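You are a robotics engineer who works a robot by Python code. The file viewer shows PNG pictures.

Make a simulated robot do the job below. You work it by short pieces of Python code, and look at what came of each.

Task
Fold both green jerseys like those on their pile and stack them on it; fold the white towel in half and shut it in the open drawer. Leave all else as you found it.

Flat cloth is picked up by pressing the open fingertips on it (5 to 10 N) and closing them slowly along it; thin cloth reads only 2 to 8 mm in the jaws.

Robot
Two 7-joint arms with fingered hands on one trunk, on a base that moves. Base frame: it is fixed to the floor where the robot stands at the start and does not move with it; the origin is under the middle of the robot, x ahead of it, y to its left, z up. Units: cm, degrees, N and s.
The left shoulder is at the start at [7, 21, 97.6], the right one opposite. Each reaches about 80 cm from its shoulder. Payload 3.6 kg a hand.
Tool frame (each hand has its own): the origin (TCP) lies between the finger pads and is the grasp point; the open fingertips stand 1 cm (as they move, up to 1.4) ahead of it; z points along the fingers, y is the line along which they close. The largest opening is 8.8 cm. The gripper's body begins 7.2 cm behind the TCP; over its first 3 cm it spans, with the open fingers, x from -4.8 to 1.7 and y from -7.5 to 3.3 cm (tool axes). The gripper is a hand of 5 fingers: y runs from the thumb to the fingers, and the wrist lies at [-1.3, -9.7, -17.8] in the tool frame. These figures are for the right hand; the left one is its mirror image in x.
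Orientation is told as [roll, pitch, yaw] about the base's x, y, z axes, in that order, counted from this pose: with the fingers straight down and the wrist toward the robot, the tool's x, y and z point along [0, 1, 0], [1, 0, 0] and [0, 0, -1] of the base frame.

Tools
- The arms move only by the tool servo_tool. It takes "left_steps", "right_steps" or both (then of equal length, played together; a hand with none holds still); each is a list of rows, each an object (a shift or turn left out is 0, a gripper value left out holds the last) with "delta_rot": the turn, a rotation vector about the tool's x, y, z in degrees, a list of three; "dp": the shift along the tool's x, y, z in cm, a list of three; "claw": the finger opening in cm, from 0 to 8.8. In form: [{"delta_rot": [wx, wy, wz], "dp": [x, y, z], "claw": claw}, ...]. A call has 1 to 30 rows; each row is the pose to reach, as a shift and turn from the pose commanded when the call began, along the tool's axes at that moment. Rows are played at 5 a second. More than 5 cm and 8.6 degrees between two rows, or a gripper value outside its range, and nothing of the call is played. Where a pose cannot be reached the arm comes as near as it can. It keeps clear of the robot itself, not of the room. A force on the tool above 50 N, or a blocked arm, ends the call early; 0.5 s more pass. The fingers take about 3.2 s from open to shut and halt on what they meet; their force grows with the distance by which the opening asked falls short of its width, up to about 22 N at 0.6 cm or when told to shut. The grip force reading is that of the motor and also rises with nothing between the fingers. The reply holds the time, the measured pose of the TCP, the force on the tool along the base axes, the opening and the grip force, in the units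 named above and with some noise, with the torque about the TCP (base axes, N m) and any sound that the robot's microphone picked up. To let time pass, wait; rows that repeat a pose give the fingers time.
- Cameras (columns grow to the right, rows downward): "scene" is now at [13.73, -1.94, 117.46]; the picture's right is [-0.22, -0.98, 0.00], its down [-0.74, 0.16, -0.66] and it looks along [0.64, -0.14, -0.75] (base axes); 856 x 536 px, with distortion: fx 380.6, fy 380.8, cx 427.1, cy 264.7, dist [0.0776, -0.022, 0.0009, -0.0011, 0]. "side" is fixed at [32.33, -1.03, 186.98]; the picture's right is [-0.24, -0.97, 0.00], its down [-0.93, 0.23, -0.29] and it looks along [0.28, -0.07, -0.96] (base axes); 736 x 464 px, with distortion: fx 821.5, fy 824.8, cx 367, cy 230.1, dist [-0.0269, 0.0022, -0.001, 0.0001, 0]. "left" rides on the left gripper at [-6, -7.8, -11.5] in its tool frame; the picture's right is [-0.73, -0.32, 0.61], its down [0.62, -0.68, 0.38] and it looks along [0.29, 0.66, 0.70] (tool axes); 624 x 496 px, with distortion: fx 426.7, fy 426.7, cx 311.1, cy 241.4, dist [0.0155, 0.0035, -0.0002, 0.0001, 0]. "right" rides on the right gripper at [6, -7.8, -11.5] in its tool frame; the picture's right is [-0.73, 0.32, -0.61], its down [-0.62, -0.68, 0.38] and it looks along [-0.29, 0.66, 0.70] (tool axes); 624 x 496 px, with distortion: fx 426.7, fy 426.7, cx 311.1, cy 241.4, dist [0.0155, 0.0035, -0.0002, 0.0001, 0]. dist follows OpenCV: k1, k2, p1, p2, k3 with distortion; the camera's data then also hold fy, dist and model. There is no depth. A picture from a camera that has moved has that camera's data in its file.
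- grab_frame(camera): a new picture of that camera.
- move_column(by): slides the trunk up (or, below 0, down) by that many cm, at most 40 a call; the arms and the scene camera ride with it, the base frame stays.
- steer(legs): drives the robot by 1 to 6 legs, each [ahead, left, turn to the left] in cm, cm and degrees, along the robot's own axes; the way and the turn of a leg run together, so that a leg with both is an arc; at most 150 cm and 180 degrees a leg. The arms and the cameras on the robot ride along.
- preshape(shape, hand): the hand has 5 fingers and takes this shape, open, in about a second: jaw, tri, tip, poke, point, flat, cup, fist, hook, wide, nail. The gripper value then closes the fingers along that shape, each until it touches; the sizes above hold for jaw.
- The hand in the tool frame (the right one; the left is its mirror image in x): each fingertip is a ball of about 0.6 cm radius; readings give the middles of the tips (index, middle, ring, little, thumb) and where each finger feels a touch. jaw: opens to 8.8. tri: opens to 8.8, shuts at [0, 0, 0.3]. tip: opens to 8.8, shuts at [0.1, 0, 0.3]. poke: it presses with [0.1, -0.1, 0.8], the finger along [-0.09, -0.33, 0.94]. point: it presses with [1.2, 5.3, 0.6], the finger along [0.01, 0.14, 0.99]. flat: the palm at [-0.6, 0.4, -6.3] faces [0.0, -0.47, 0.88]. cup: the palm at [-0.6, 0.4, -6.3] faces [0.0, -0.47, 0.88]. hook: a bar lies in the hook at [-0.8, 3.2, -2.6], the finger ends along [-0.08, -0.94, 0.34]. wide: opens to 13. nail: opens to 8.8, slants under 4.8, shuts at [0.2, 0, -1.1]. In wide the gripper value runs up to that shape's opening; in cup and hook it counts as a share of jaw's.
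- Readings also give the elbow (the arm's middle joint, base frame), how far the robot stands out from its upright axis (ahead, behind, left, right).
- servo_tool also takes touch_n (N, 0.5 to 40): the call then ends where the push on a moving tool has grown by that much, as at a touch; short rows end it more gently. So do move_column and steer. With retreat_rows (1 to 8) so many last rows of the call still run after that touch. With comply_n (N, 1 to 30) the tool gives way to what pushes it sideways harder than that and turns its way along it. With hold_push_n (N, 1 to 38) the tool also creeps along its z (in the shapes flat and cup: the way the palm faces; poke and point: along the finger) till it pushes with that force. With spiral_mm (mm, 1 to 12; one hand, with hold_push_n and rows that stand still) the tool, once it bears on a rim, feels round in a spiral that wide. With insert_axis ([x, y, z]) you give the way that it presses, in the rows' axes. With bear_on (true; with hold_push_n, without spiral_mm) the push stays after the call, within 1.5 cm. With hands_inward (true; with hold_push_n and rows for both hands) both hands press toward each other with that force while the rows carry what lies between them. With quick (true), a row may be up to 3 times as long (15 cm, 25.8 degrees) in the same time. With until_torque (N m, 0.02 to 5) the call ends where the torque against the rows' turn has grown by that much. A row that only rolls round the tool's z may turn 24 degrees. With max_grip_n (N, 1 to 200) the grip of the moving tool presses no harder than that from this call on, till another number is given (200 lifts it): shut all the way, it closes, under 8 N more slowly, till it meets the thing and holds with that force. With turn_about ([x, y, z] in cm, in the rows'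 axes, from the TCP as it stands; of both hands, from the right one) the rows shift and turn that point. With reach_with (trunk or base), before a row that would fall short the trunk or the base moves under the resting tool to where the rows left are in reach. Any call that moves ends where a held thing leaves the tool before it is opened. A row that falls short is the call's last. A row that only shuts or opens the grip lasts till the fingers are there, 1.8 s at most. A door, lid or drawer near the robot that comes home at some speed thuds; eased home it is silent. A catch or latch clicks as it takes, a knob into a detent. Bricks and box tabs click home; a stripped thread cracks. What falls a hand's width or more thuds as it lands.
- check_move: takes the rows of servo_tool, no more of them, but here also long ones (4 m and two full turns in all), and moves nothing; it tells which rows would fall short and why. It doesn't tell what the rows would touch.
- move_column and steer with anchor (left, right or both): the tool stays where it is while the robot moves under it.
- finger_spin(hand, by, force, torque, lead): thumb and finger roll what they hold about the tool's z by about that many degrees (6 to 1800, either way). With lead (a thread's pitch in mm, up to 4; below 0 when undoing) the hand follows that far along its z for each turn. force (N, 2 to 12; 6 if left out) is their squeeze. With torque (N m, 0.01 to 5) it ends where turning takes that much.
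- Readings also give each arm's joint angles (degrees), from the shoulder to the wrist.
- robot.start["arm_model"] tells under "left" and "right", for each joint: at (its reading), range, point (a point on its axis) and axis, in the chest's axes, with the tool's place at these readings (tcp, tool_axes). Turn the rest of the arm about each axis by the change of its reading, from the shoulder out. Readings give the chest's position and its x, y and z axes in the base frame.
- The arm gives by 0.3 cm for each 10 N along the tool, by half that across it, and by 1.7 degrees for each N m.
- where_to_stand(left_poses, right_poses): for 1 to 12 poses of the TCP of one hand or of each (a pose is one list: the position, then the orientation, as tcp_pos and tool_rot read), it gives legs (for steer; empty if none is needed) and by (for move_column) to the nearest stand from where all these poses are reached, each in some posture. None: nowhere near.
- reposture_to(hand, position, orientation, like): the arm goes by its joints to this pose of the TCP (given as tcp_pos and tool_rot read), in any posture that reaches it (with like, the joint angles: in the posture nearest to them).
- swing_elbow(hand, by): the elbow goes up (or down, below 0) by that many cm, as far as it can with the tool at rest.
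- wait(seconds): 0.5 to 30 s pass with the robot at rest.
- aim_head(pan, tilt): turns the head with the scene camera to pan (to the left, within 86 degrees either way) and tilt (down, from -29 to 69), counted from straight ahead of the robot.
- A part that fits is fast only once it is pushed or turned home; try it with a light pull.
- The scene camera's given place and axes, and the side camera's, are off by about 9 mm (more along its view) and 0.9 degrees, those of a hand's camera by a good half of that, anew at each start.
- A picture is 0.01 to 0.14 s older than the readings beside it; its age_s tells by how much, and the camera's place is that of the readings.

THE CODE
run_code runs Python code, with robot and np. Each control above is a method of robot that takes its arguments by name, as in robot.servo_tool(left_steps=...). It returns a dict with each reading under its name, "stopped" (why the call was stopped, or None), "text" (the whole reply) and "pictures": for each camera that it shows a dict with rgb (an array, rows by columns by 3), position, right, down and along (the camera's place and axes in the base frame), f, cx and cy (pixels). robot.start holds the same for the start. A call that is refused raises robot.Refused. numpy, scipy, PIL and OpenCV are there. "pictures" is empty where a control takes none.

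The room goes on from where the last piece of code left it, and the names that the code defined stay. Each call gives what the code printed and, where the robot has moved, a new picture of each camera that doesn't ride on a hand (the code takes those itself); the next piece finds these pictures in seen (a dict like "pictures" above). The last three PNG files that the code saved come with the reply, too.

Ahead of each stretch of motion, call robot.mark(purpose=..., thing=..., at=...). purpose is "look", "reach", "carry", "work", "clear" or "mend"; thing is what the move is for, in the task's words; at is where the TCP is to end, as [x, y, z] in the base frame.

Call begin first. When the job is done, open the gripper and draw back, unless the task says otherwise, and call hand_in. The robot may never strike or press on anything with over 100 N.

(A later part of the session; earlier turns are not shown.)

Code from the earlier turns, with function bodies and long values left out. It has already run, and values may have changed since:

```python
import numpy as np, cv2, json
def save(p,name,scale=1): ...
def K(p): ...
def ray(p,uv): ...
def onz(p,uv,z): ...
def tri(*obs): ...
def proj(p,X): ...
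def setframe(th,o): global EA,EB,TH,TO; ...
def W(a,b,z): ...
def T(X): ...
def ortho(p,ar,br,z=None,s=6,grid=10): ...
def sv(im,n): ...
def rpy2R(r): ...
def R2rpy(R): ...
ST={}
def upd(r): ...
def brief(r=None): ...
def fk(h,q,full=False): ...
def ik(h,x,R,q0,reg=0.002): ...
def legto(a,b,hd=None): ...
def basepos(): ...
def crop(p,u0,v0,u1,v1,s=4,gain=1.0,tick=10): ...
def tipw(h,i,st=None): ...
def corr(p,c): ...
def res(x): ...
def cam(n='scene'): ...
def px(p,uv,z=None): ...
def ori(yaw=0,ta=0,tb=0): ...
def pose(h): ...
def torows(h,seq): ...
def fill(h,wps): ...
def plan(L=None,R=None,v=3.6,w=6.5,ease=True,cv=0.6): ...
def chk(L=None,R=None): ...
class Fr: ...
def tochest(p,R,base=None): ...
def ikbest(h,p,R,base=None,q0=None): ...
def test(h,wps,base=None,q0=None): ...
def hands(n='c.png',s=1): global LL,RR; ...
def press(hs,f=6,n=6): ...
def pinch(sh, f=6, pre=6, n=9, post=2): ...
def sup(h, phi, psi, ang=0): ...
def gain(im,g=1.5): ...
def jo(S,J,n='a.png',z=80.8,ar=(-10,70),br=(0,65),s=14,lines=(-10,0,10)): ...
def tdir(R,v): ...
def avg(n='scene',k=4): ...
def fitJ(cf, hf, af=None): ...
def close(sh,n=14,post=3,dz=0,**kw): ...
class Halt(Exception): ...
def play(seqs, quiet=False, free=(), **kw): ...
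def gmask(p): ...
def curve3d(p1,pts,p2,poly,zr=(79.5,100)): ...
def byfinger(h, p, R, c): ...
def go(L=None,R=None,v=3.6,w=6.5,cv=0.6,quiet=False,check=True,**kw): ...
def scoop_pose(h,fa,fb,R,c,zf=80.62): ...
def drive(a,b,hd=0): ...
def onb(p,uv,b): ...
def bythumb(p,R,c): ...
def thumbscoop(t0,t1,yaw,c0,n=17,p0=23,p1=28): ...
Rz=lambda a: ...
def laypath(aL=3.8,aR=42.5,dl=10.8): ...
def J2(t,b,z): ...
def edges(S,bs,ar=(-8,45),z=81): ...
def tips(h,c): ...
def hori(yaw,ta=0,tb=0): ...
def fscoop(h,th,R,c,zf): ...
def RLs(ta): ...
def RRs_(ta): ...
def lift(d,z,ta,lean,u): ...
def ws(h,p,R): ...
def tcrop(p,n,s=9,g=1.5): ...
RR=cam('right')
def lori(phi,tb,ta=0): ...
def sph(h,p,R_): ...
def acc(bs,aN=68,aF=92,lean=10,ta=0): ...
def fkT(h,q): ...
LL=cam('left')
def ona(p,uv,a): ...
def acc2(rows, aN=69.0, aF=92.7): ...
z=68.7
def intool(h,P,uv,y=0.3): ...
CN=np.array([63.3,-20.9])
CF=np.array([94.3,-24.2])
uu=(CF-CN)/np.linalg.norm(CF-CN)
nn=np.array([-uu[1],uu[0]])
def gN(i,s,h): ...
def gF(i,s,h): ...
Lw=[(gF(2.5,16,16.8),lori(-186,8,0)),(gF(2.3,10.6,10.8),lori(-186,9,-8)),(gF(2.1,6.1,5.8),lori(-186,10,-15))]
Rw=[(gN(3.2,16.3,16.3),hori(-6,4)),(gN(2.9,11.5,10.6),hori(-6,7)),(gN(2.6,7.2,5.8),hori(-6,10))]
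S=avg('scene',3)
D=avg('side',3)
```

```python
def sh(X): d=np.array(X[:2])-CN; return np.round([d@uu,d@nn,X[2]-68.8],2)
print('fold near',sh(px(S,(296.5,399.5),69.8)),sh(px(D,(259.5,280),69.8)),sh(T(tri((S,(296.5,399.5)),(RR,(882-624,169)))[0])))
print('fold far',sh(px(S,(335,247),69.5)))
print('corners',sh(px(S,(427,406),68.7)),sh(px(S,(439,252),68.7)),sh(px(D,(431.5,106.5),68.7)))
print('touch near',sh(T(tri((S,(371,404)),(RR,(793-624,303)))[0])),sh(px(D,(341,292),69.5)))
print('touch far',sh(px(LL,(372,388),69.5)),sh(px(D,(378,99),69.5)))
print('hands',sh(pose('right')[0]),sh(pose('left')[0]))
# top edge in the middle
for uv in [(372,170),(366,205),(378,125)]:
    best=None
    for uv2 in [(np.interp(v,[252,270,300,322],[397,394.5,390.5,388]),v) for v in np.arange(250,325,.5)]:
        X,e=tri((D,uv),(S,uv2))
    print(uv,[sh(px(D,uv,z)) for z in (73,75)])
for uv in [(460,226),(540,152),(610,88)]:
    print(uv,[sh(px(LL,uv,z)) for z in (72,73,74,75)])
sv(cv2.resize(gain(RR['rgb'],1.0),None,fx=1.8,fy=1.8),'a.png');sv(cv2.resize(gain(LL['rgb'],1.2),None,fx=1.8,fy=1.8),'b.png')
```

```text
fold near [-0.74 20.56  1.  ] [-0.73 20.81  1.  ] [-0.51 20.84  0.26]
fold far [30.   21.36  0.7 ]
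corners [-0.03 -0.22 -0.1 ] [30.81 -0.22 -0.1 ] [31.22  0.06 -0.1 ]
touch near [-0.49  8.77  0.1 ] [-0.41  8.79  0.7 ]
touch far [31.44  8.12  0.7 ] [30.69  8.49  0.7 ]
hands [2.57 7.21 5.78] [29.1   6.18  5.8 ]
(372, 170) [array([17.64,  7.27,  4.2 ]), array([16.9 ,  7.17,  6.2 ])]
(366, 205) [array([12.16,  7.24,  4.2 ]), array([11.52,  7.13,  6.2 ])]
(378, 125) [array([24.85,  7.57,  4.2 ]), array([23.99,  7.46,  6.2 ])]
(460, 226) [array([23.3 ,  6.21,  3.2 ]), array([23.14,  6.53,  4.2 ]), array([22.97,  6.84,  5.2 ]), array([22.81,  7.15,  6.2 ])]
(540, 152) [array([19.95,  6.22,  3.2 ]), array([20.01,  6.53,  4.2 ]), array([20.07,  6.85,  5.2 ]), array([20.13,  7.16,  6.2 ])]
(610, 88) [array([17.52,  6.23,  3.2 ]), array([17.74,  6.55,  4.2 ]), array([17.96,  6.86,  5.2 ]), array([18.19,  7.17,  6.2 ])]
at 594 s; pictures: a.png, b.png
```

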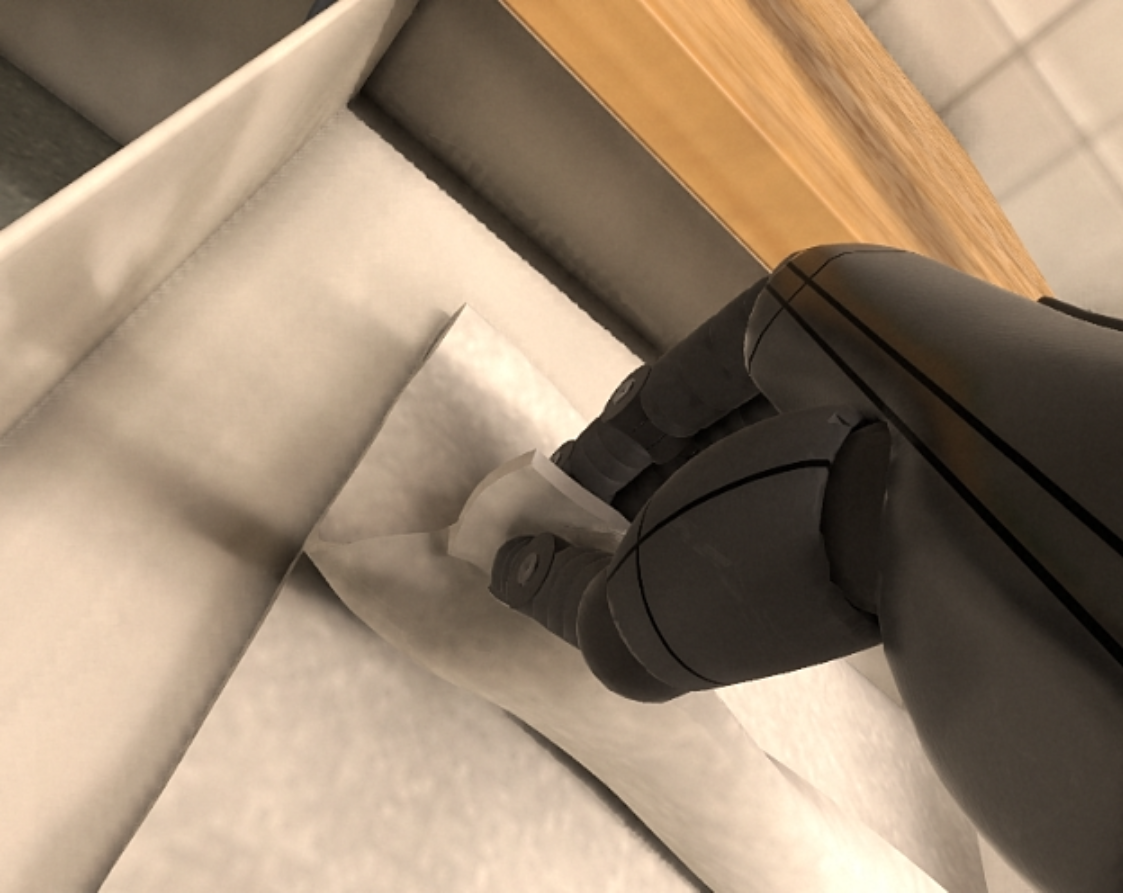

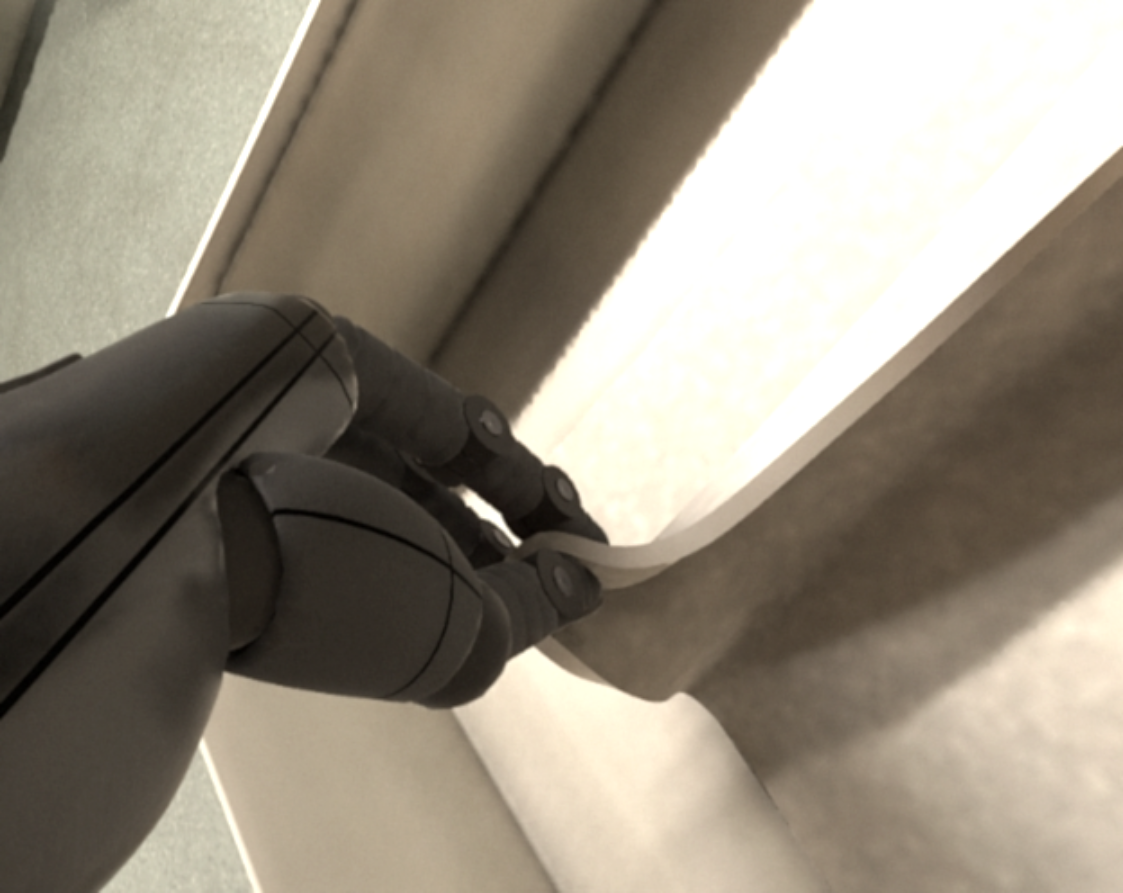

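```python
Lw=[(gF(1.9,3.4,3.7),lori(-186,10,-19)),(gF(1.8,1.8,1.9),lori(-186,10,-21))]
Rw=[(gN(2.2,4.5,3.7),hori(-6,12)),(gN(2.0,2.8,1.9),hori(-6,13))]
go(Lw,Rw,v=0.9,w=3,touch_n=5)
S=avg('scene',3);D=avg('side',3)
sv(crop(S,270,180,530,460,s=4,gain=1.4),'a.png');sv(crop(D,230,20,520,340,s=3,gain=1.2),'b.png');hands('c.png')
```

```text
t 596.8 stop None base [24.59, -3.93, -18.6] chest z 113.38
  left T [ 92.63 -22.27  70.62] rot [9.6, 21.1, -113.6] F [-2.8, 1.9, -0.5] gap 0.0 gf 22.0 q [64.9, 1.7, -86.6, 39.3, 82.1, -57.0, -64.6]
  right T [ 65.71 -18.33  70.62] rot [-0.1, -13.3, 66.6] F [3.1, -0.2, -0.9] gap 0.22 gf 21.9 q [61.1, 32.6, -112.2, 109.5, 35.9, -16.6, 17.8]
  rows 9 err {'left': 0.11, 'right': 0.15}
at 597 s; pictures: scene, side, a.png, b.png, c.png
```

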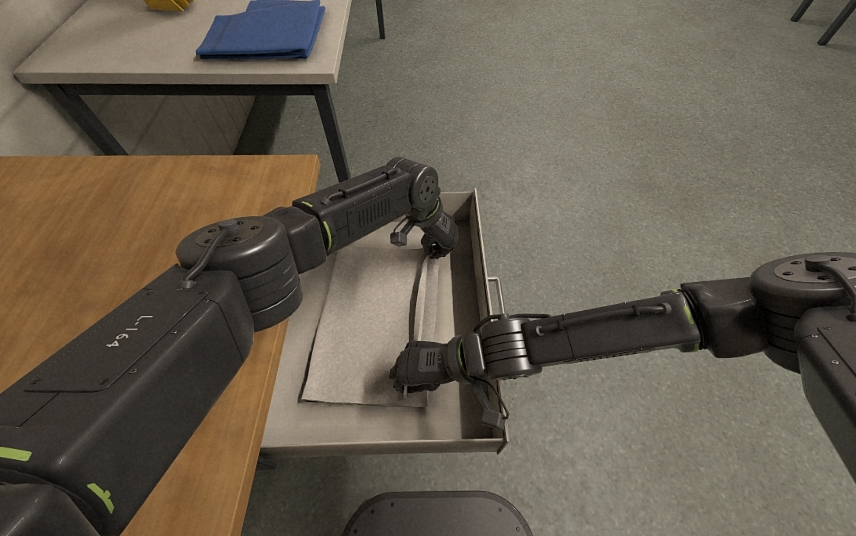

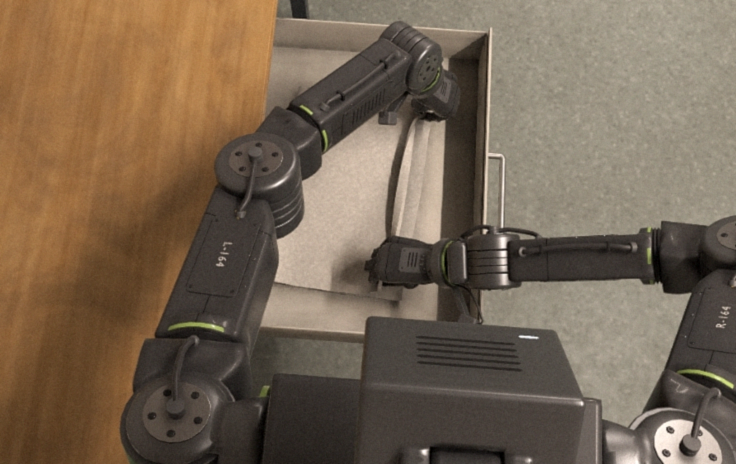

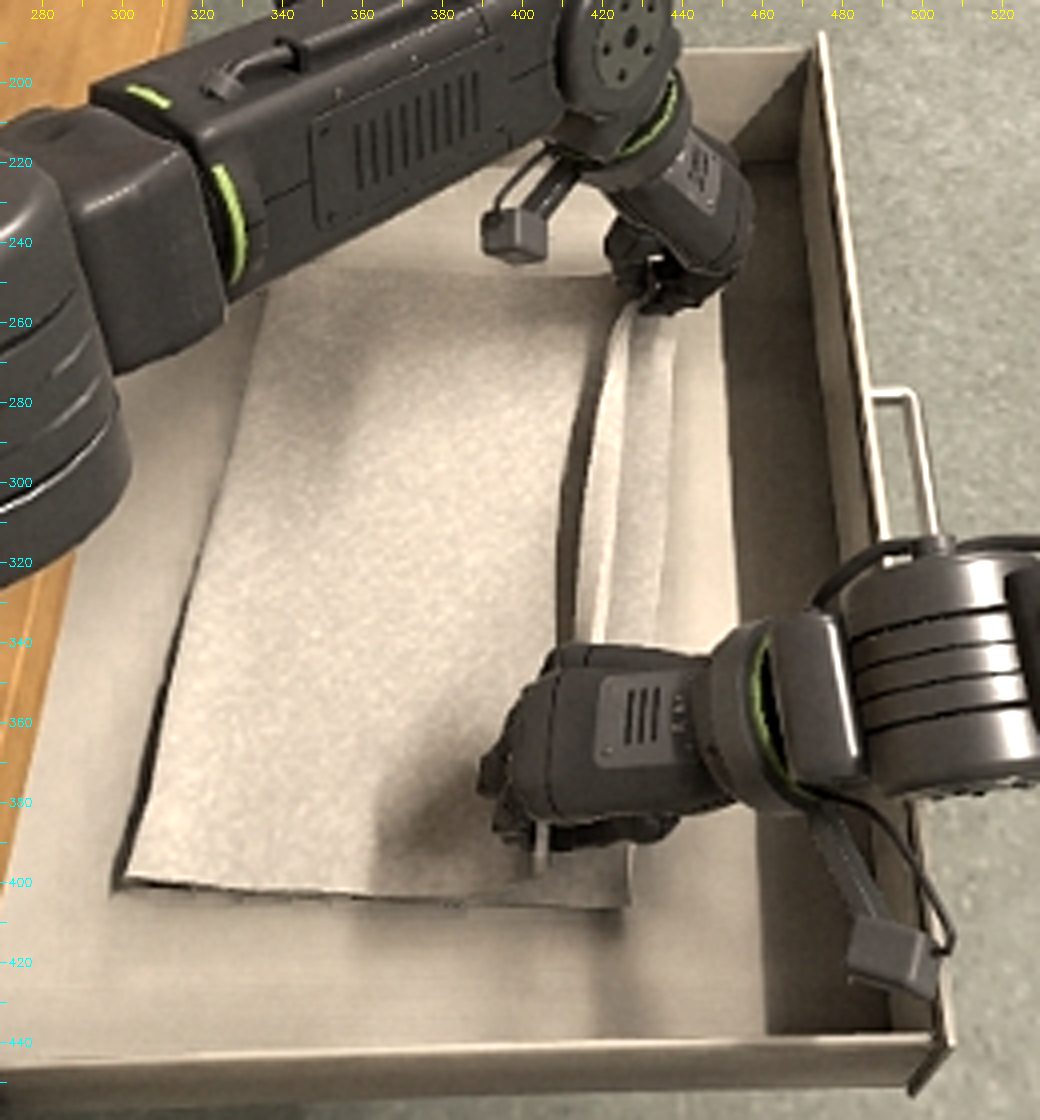

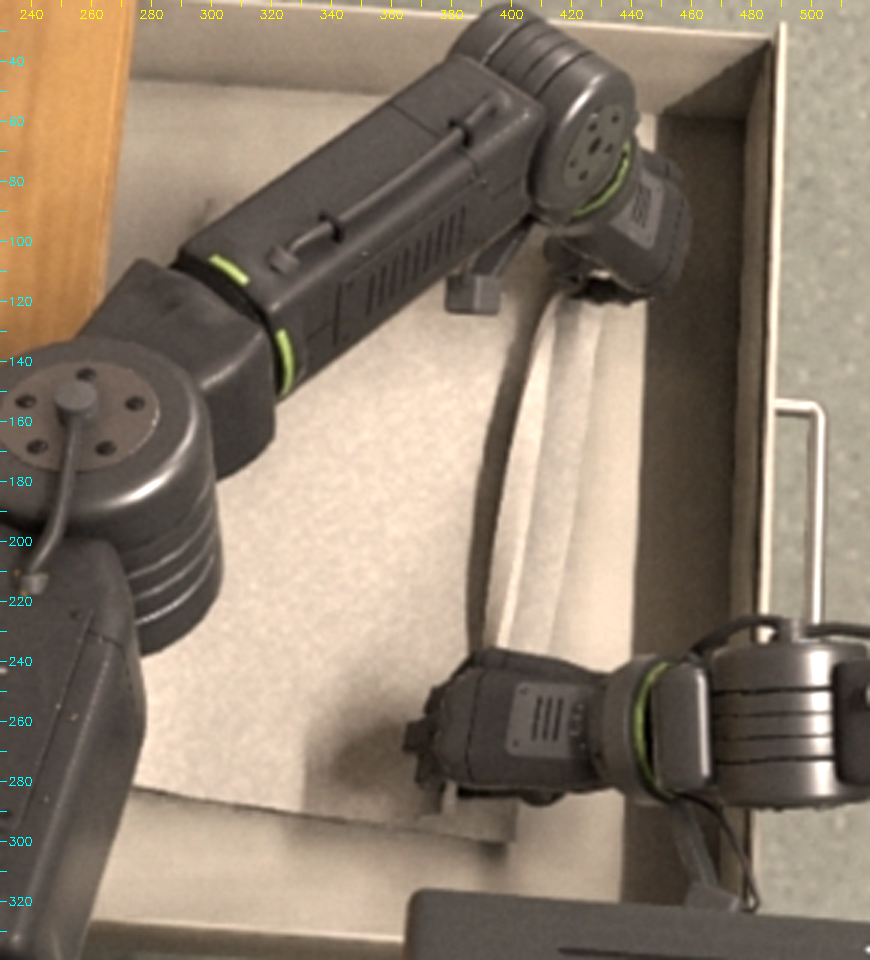

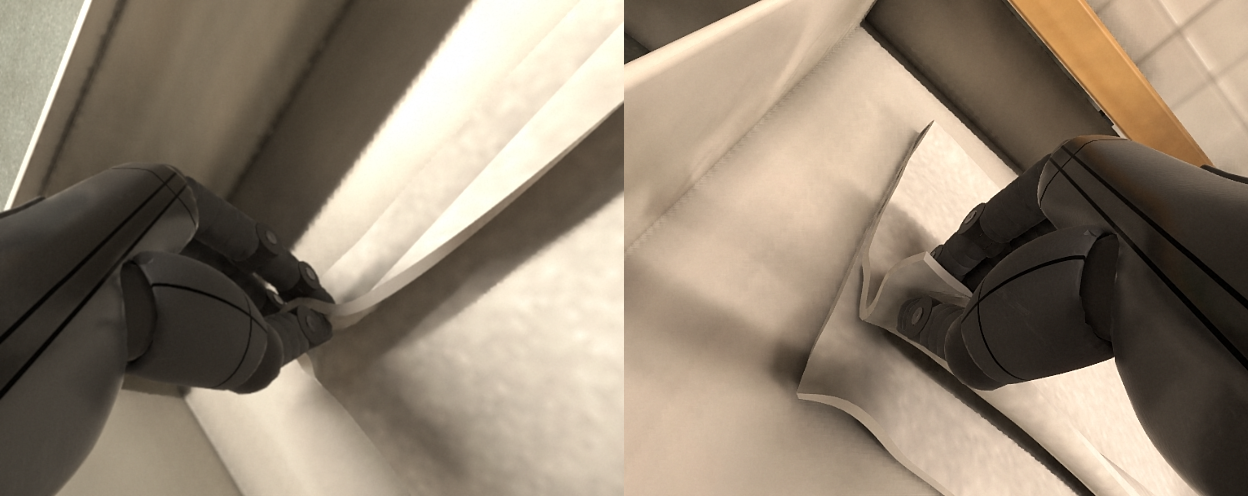

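```python
print(T(RR['position']),T(LL['position']))
print('fold near',sh(px(S,(301,398.5),69.5)),'corner',sh(px(S,(427,406),68.7)))
print(ST['left_fingertips'],ST['right_fingertips'])
```

```text
[ 58.91 -27.95  80.26] [ 84.85 -18.08  83.42]
fold near [-0.47 19.97  0.7 ] corner [-0.04 -0.25 -0.1 ]
[[-0.57, 0.79, 0.38], [1.0, 0.3, 0.04], [2.28, -0.03, -0.05], [3.61, 0.16, -1.09], [-0.25, 0.06, -0.06]] [[0.39, 0.98, 0.42], [-0.93, 0.4, 0.21], [-2.39, 0.38, 0.16], [-3.54, 0.44, -1.0], [0.24, -0.17, 0.06]]
at 597 s; pictures: none, as the robot has not moved
```

```python
robot.mark(purpose='clear',thing='white towel',at=W(65.9,-19.5,71).tolist())
pl,Rl=pose('left');pr,Rr=pose('right')
thL=pl+tdir(Rl,[0,-.6,.3]);fiR=pr+tdir(Rr,[-.9,.6,.3])
R1=lori(-186,10,-13);R2=hori(-6,9)
dn=np.r_[nn,0];du=np.r_[uu,0]
Lw=[(bythumb(thL-.2*du-.2*dn,R1,2.4),R1,2.4)]
Rw=[(byfinger('right',fiR+.2*du-.2*dn,R2,2.4),R2,2.4)]
print(Lw[0][0],Rw[0][0])
go(Lw,Rw,v=1,w=3,cv=.5,free=('left','right'))
S=avg('scene',3);D=avg('side',3)
sv(crop(S,270,180,530,460,s=4,gain=1.4),'a.png');sv(crop(D,230,20,520,340,s=3,gain=1.2),'b.png');hands('c.png')
```

```text
[ 92.29 -23.59  70.44] [ 65.77 -19.71  70.48]
t 598.5 stop None base [24.59, -3.93, -18.6] chest z 113.38
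  left T [ 92.37 -23.55  70.46] rot [10.3, 13.4, -113.4] F [-0.2, 0.6, -0.1] gap 2.21 gf 0.1 q [62.6, 4.0, -82.4, 41.8, 85.4, -53.7, -68.4]
  right T [ 65.64 -19.64  70.52] rot [-0.1, -9.2, 66.6] F [0.6, 0.8, -0.2] gap 2.23 gf 0.0 q [63.8, 32.8, -114.2, 111.1, 37.9, -20.3, 17.9]
  rows 7 err {'left': 0.09, 'right': 0.15}
at 599 s; pictures: scene, side, a.png, b.png, c.png
```

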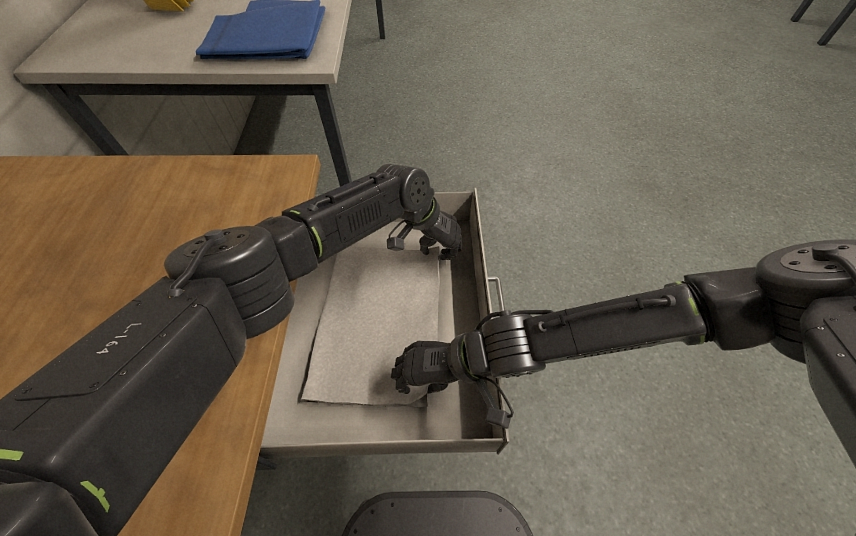

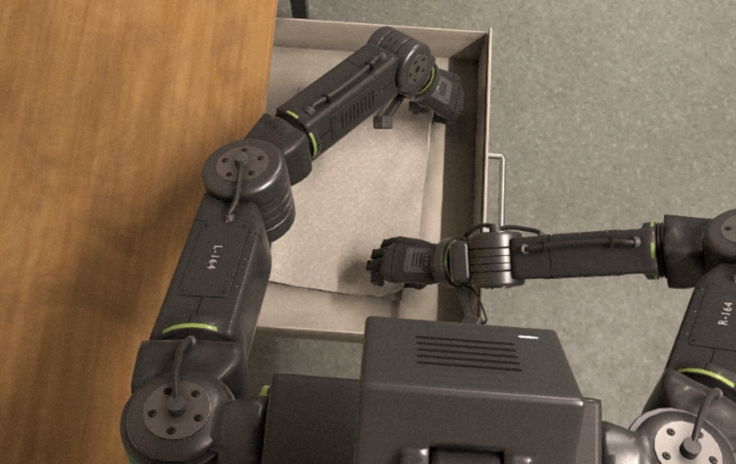

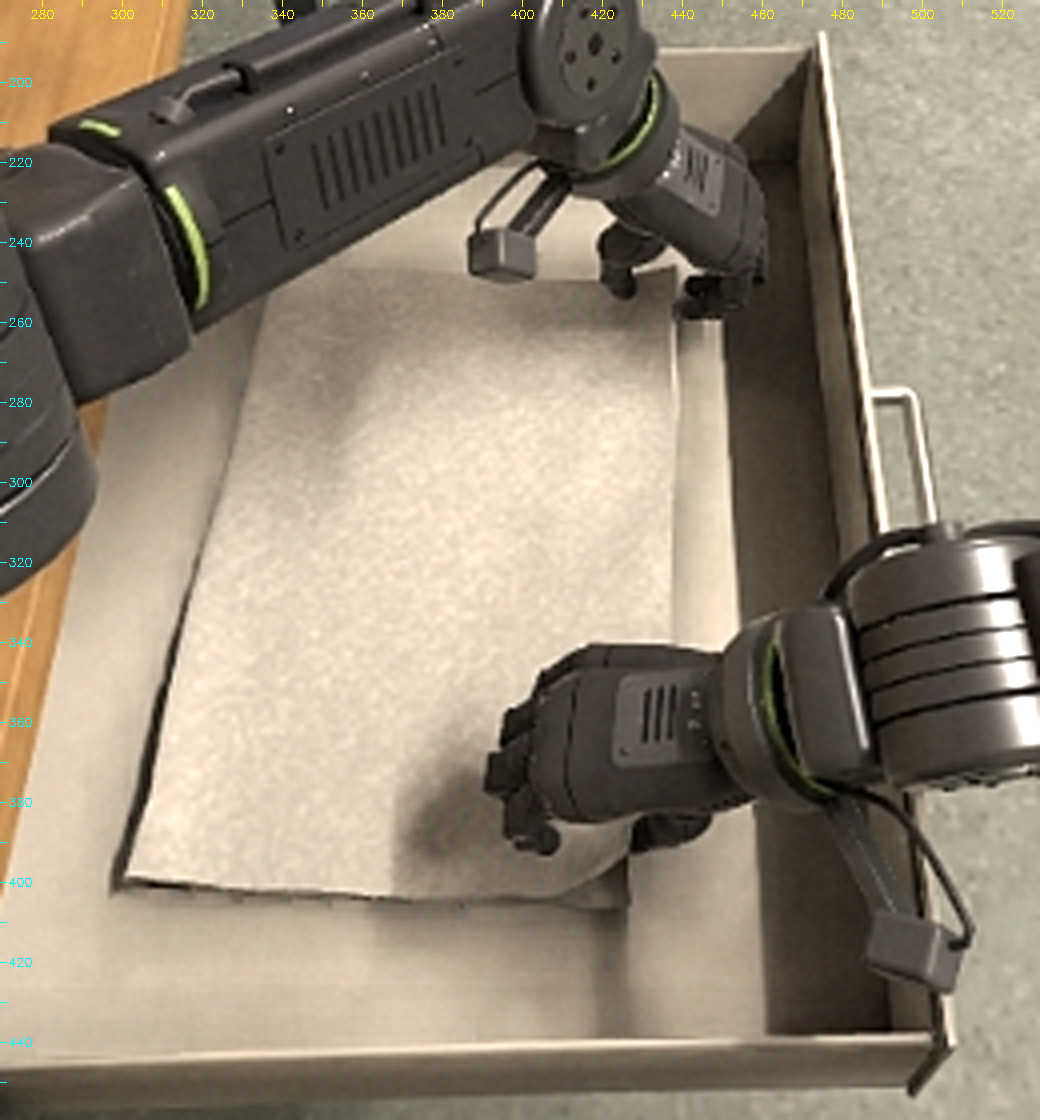

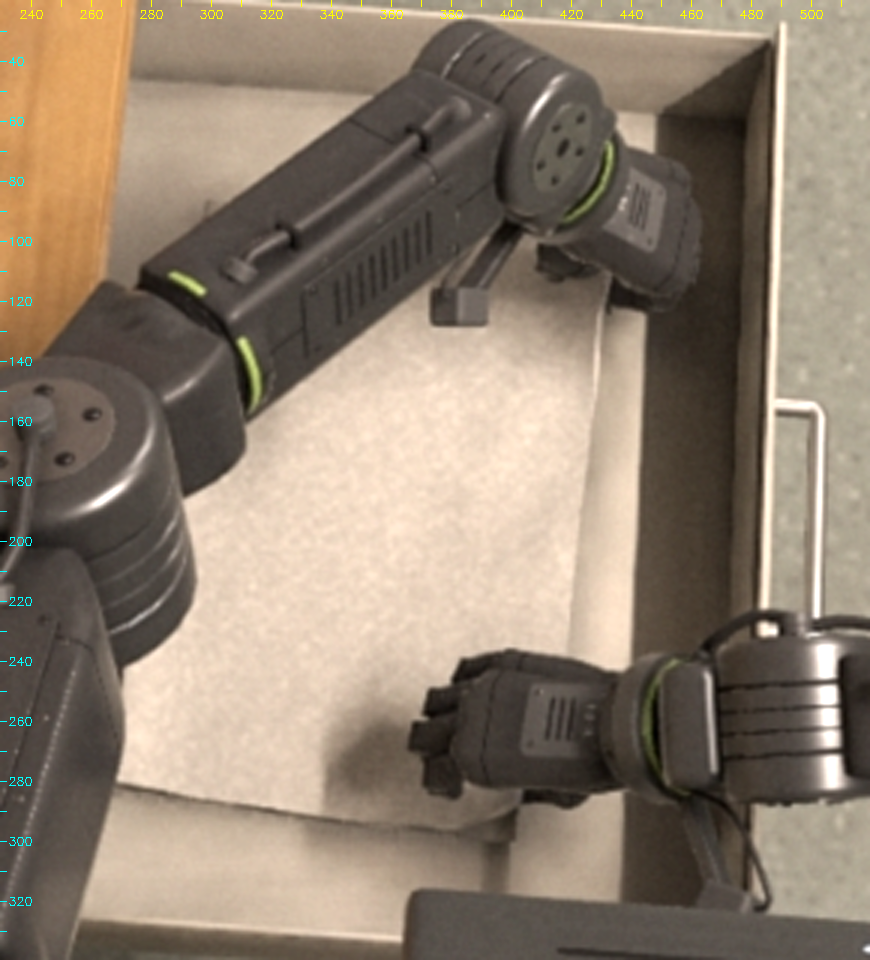

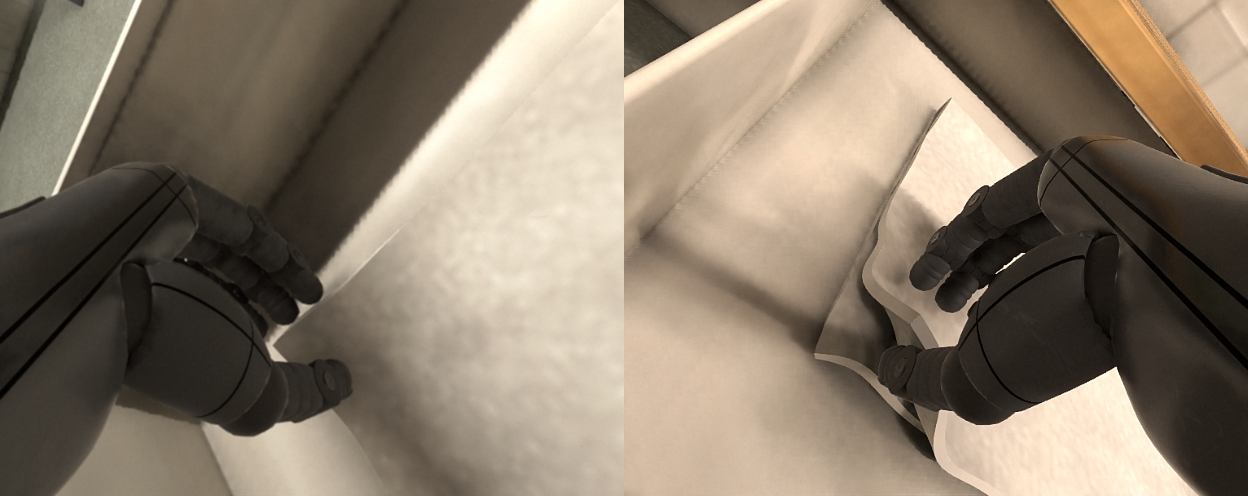

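```python
print('back wall corner',px(RR,(878-624,3),68.3))
for yaw in (0,-15):
    print('yaw',yaw)
    test('right',[((65.6,-20.5,72),hori(-6,7)),((65.8,-22,82),hori(-6,12)),((67,-37,84),hori(yaw,35)),((67,-38,72),hori(yaw,52)),((67,-20,72),hori(yaw,52)),((67,1,72),hori(yaw,52))],q0=ST['right_joint angles'])
test('left',[((92.2,-23,75),lori(-186,10,-8)),((89,-17,88),lori(-180,8,0)),((78,0,100),lori(-150,5,8))],q0=ST['left_joint angles'])
```

```text
back wall corner [57.83  5.21 68.3 ]
yaw 0
right [ 65.6 -20.5  72. ] [ 54.  37. -99. 114.  50. -32.  -1.] err 0.0 0.0 margin 30
right [ 65.8 -22.   82. ] [ 54.  46. -86. 128.  61. -39.  -5.] err 0.0 0.0 margin 16
right [ 67 -37  84] [  3.  59. -25. 115. 125. -57. -83.] err 0.0 0.0 margin 24
right [ 67 -38  72] [   7.   46.  -39.   79.  144.  -73. -120.] err 0.0 0.0 margin 8
right [ 67 -20  72] [   6.   24.  -39.   86.  121.  -58. -106.] err 0.0 0.0 margin 23
right [67  1 72] [  16.   -2.  -54.   66.  114.  -42. -108.] err 0.0 0.0 margin 21
yaw -15
right [ 65.6 -20.5  72. ] [ 54.  37. -99. 114.  50. -32.  -1.] err 0.0 0.0 margin 30
right [ 65.8 -22.   82. ] [ 54.  46. -86. 128.  61. -39.  -5.] err 0.0 0.0 margin 16
right [ 67 -37  84] [-16.  52.  -7. 124. 111. -49. -72.] err 0.0 0.0 margin 20
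right [ 67 -38  72] [ -12.   37.  -15.   88.  133.  -66. -114.] err 0.0 0.0 margin 15
right [ 67 -20  72] [  -9.   18.  -26.   95.  110.  -50. -104.] err 0.0 0.0 margin 31
right [67  1 72] [   5.   -2.  -51.   75.  110.  -27. -110.] err 0.0 0.0 margin 21
left [ 92.2 -23.   75. ] [ 67.  11. -86.  53.  94. -53. -66.] err 0.0 0.0 margin 28
left [ 89 -17  88] [ 79.  34. -88.  84. 103. -53. -50.] err 0.0 0.0 margin 28
left [ 78   0 100] [ 86.  80. -80. 124. 102. -51. -19.] err 0.0 0.0 margin 20
at 599 s; pictures: none, as the robot has not moved
```

```python
robot.mark(purpose='clear',thing='white towel',at=W(67,-39,84).tolist())
Lw=[((92.3,-23.5,71.6),lori(-186,10,-12),2.6),((91.8,-22,80),lori(-186,10,-6),3),((87,-13,91),lori(-175,8,2),3),((80,-2,99),lori(-155,5,8),3)]
Rw=[((65.6,-20.9,71.3),hori(-6,8),4.8),((65.8,-22,80),hori(-7,11),4.8),((66.5,-30,85),hori(-11,22),3.4),((67,-39,84),hori(-15,36),2)]
go(Lw,Rw,v=2.6,w=5,cv=.6,free=('left','right'))
S=avg('scene',4);D=avg('side',4)
sv(crop(S,270,180,530,460,s=4,gain=1.3),'a.png');sv(ortho(D,(52,108),(-38,6),z=69.2,s=16,grid=5),'b.png');hands('c.png')
```

```text
t 603.4 stop None base [24.59, -3.93, -18.6] chest z 113.39
  left T [80.02 -1.88 98.95] rot [4.7, -8.3, -82.7] F [-0.4, 0.7, -0.2] gap 2.83 gf 0.0 q [71.2, 73.2, -64.8, 118.4, 101.7, -54.9, -24.8]
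  right T [ 66.99 -38.96  84.08] rot [0.1, -35.5, 57.2] F [0.9, 0.8, -1.1] gap 2.11 gf 0.1 q [96.5, 77.4, -142.1, 122.0, 13.7, 28.5, 38.5]
  rows 22 err {'left': 0.14, 'right': 0.09}
at 603 s; pictures: scene, side, a.png, b.png, c.png
```

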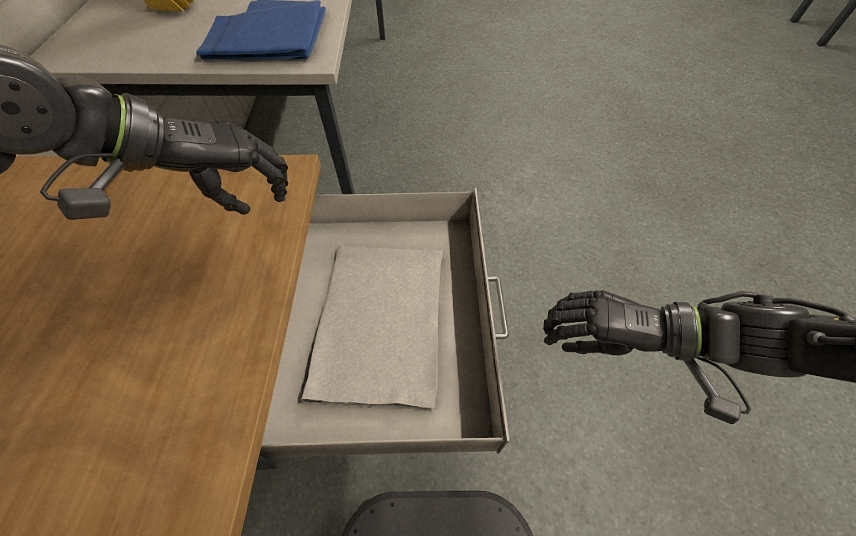

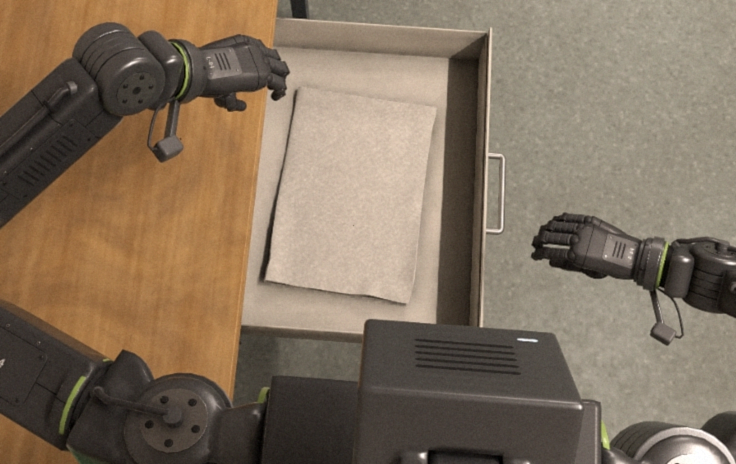

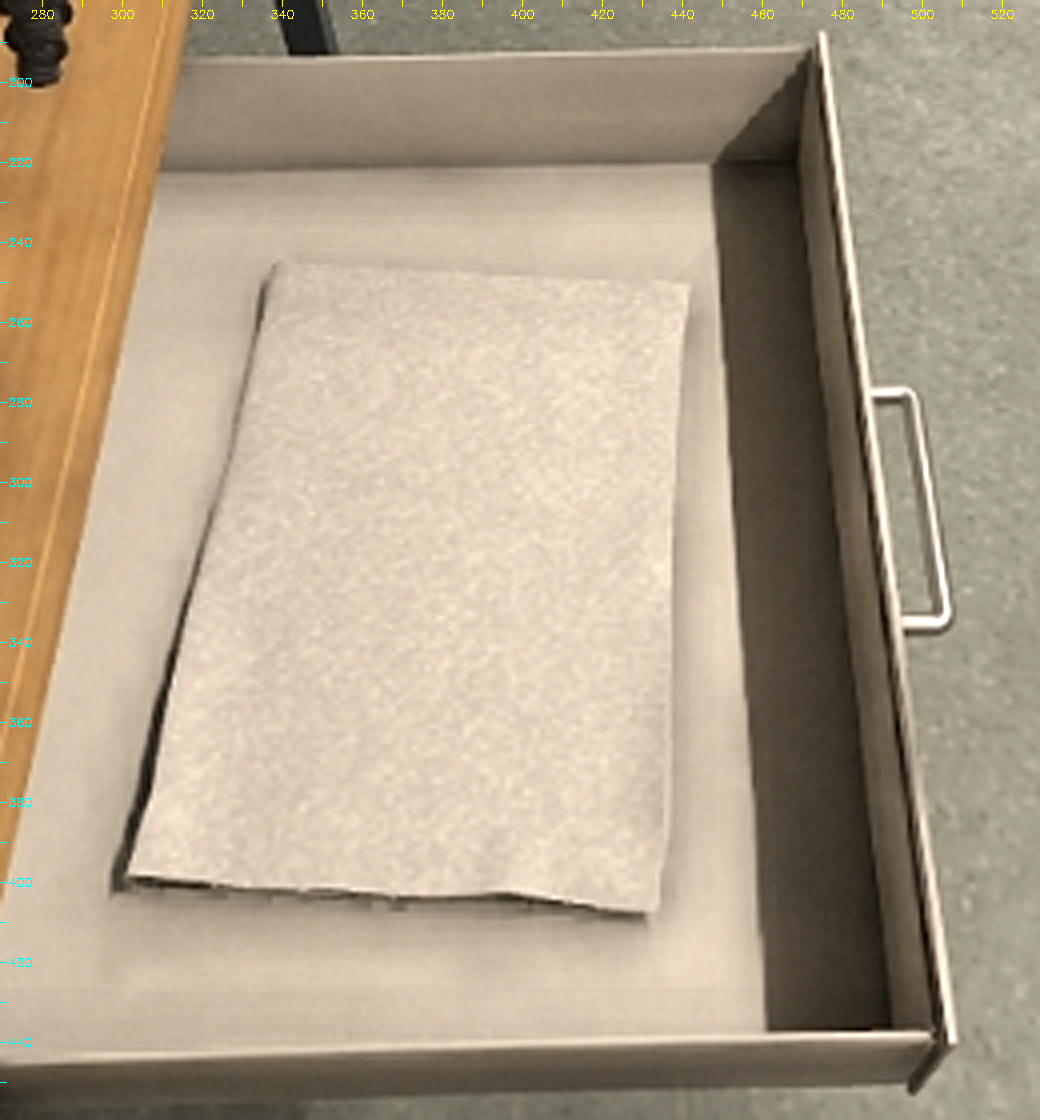

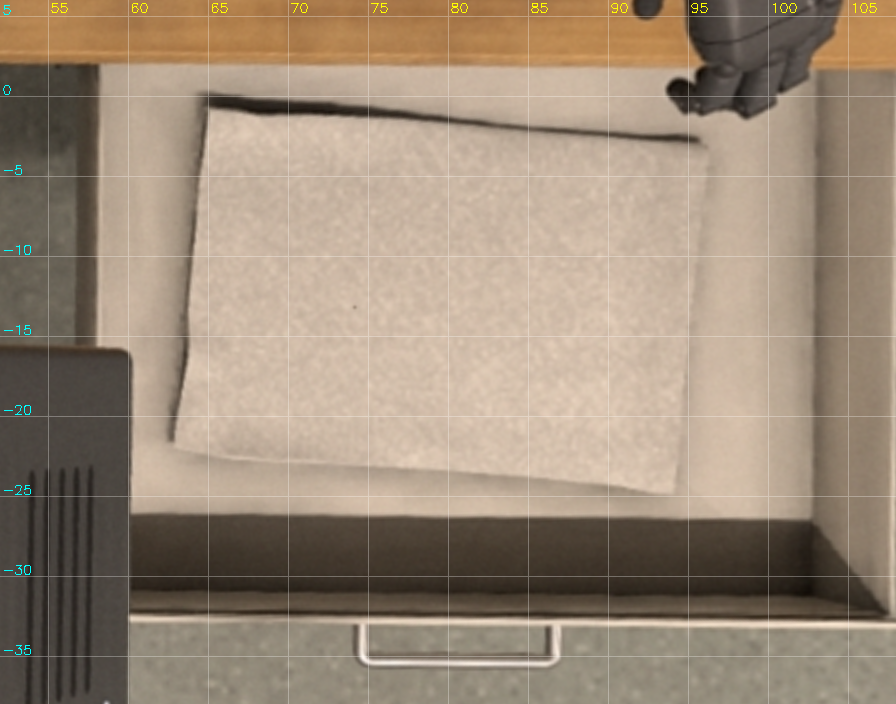

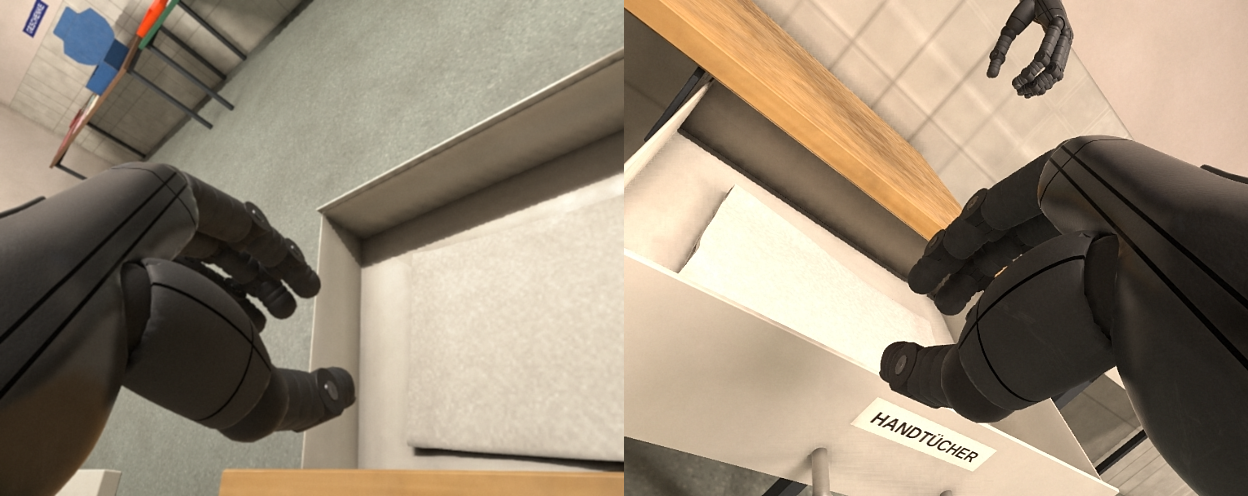

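```python
print('front',T(tri((RR,(0+1,251)),(S,(506,425)))[0]))
X,e=tri((RR,(820-624,452)),(S,(494,335.5)));print('handle post',T(X),e)
print('panel far top corner',[ (T(x),e) for x,e in [tri((RR,(1091-624,487)),(S,(475,188)))]])
print('runner',[ (T(x),e) for x,e in [tri((RR,(703-624,70)),(S,(274,461)))]])
RP=hori(-15,50)
Rw=[((67,-38,77),hori(-15,45),0.8),((67,-35.2,72.3),RP,0),((67,-20,72.3),RP),((67,-6,72.3),RP),((67,3,72.3),RP)]
chk(R=Rw)
test('right',[(w[0],w[1]) for w in Rw],q0=ST['right_joint angles'])
```

```text
front [ 58.7  -31.86  76.65]
handle post [ 73.8  -32.97  70.62] [0.25, 0.25]
panel far top corner [(array([104.61, -31.59,  74.94]), [1.14, 1.14])]
runner [(array([55.73, -1.51, 77.72]), [0.76, 0.76])]
every row is in reach
right fingertips at the last pose, as now bent (base frame): [[65.1, 11.1, 73.5], [66.3, 10.3, 73.5], [67.3, 9.4, 73.7], [68.1, 8.1, 74.5], [64.3, 9.0, 71.0]]
right [ 67 -38  77] [ 44.  70. -98. 105.  14.  41.  29.] err 0.0 0.0 margin 39
right [ 67.  -35.2  72.3] [ 29.  59. -85.  93.  10.  47.  27.] err 0.0 0.0 margin 34
right [ 67.  -20.   72.3] [ 25.  41. -80.  97.   7.  25.  25.] err 0.0 0.0 margin 47
right [67.  -6.  72.3] [ 24.  19. -79.  87.   5.  13.  23.] err 0.0 0.0 margin 42
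right [67.   3.  72.3] [ 24.   4. -79.  74.   5.  11.  20.] err 0.0 0.0 margin 27
at 603 s; pictures: scene, side
```

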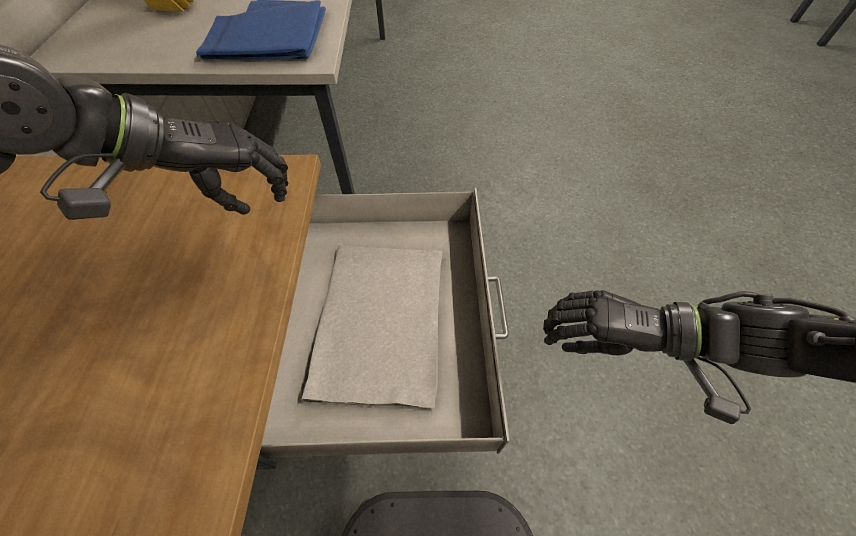

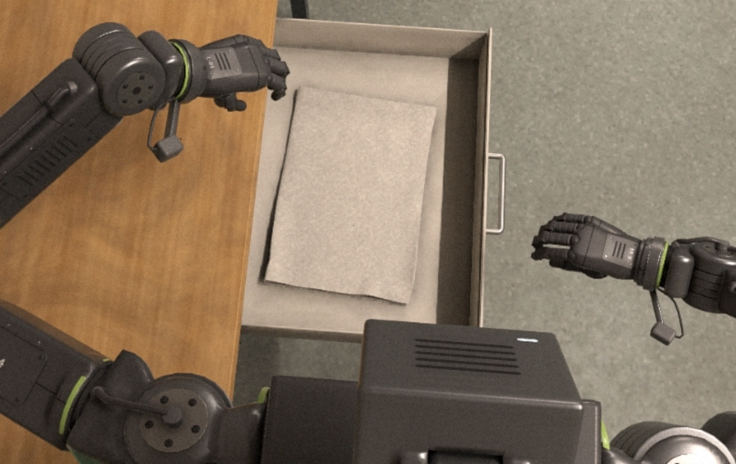

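```python
robot.mark(purpose='reach',thing='drawer front',at=W(67,-34.6,72.3).tolist())
go(R=[((67,-38,76.5),hori(-15,45),0.8),((67,-34.6,72.3),RP,0)],v=2.2,w=5)
robot.mark(purpose='work',thing='drawer: push shut',at=W(67,0.5,72.3).tolist())
go(R=[((67,-30,72.3),RP)],v=0.7,touch_n=25)
F=ST['right_wrist_force'];print(F,ST.get('right_touch'))
assert pose('right')[0][1]>-30.6 and np.linalg.norm(F)<22
r=go(R=[((67,-6,72.3),RP)],v=1.4)
print(r['text'][:200])
S=avg('scene',2);D=avg('side',2)
sv(crop(S,200,130,480,480,s=3,gain=1.4),'a.png');hands('c.png')
```

```text
t 605.6 stop None base [24.59, -3.93, -18.6] chest z 113.37
  left T [80.02 -1.83 98.94] rot [4.6, -8.2, -82.7] F [-0.2, 0.7, -0.5] gap 2.83 gf 0.0 q [71.2, 73.2, -64.8, 118.4, 101.7, -55.0, -24.8]
  right T [ 67.01 -34.51  72.35] rot [0.2, -50.1, 57.4] F [1.3, 0.3, -1.1] gap 0.0 gf 3.0 q [52.3, 56.4, -117.6, 94.0, 33.7, 50.6, 9.7]
  rows 8 err {'right': 0.11}
t 608.3 stop None base [24.59, -3.92, -18.6] chest z 113.37
  left T [80.01 -1.84 98.95] rot [4.6, -8.2, -82.7] F [-0.5, 0.6, -0.1] gap 2.83 gf 0.1 q [71.2, 73.2, -64.8, 118.4, 101.7, -55.0, -24.8]
  right T [ 67.03 -30.06  72.33] rot [-0.4, -50.2, 57.8] F [1.2, -1.0, -1.7] gap 0.14 gf 3.3 q [49.6, 52.4, -113.9, 96.4, 36.7, 44.3, 5.6]
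  rows 9 err {'right': 0.08}
[1.2, -1.0, -1.7] [None, [-0.92, 1.85, -0.01], None, None, None]
t 612.9 stop None base [24.59, -3.93, -18.6] chest z 113.39
  left T [80.02 -1.77 98.93] rot [4.6, -8.3, -82.7] F [-0.1, 0.6, -0.3] gap 2.83 gf 0.0 q [71.2, 73.2, -64.8, 118.4, 101.7, -55.0, -24.8]
  right T [66.97 -5.93 72.22] rot [0.5, -50.0, 57.1] F [0.6, -2.5, -1.3] gap 0.1 gf 2.5 q [35.4, 19.9, -95.1, 87.7, 51.8, 18.7, -14.2]
  rows 20 err {'right': 0.11}
t: 612.9
left_tcp_pos: [75.78, 1.25, 98.93]
left_tool_rot: [4.6, -8.3, -82.7]
left_wrist_force: [-0.1, 0.6, -0.3]
left_torque: [-0.06, 0.01, 0.01]
left_finger_gap: 2.83
left_gripper_force: 0.0
left_sh
at 613 s; pictures: scene, side, a.png, c.png
```

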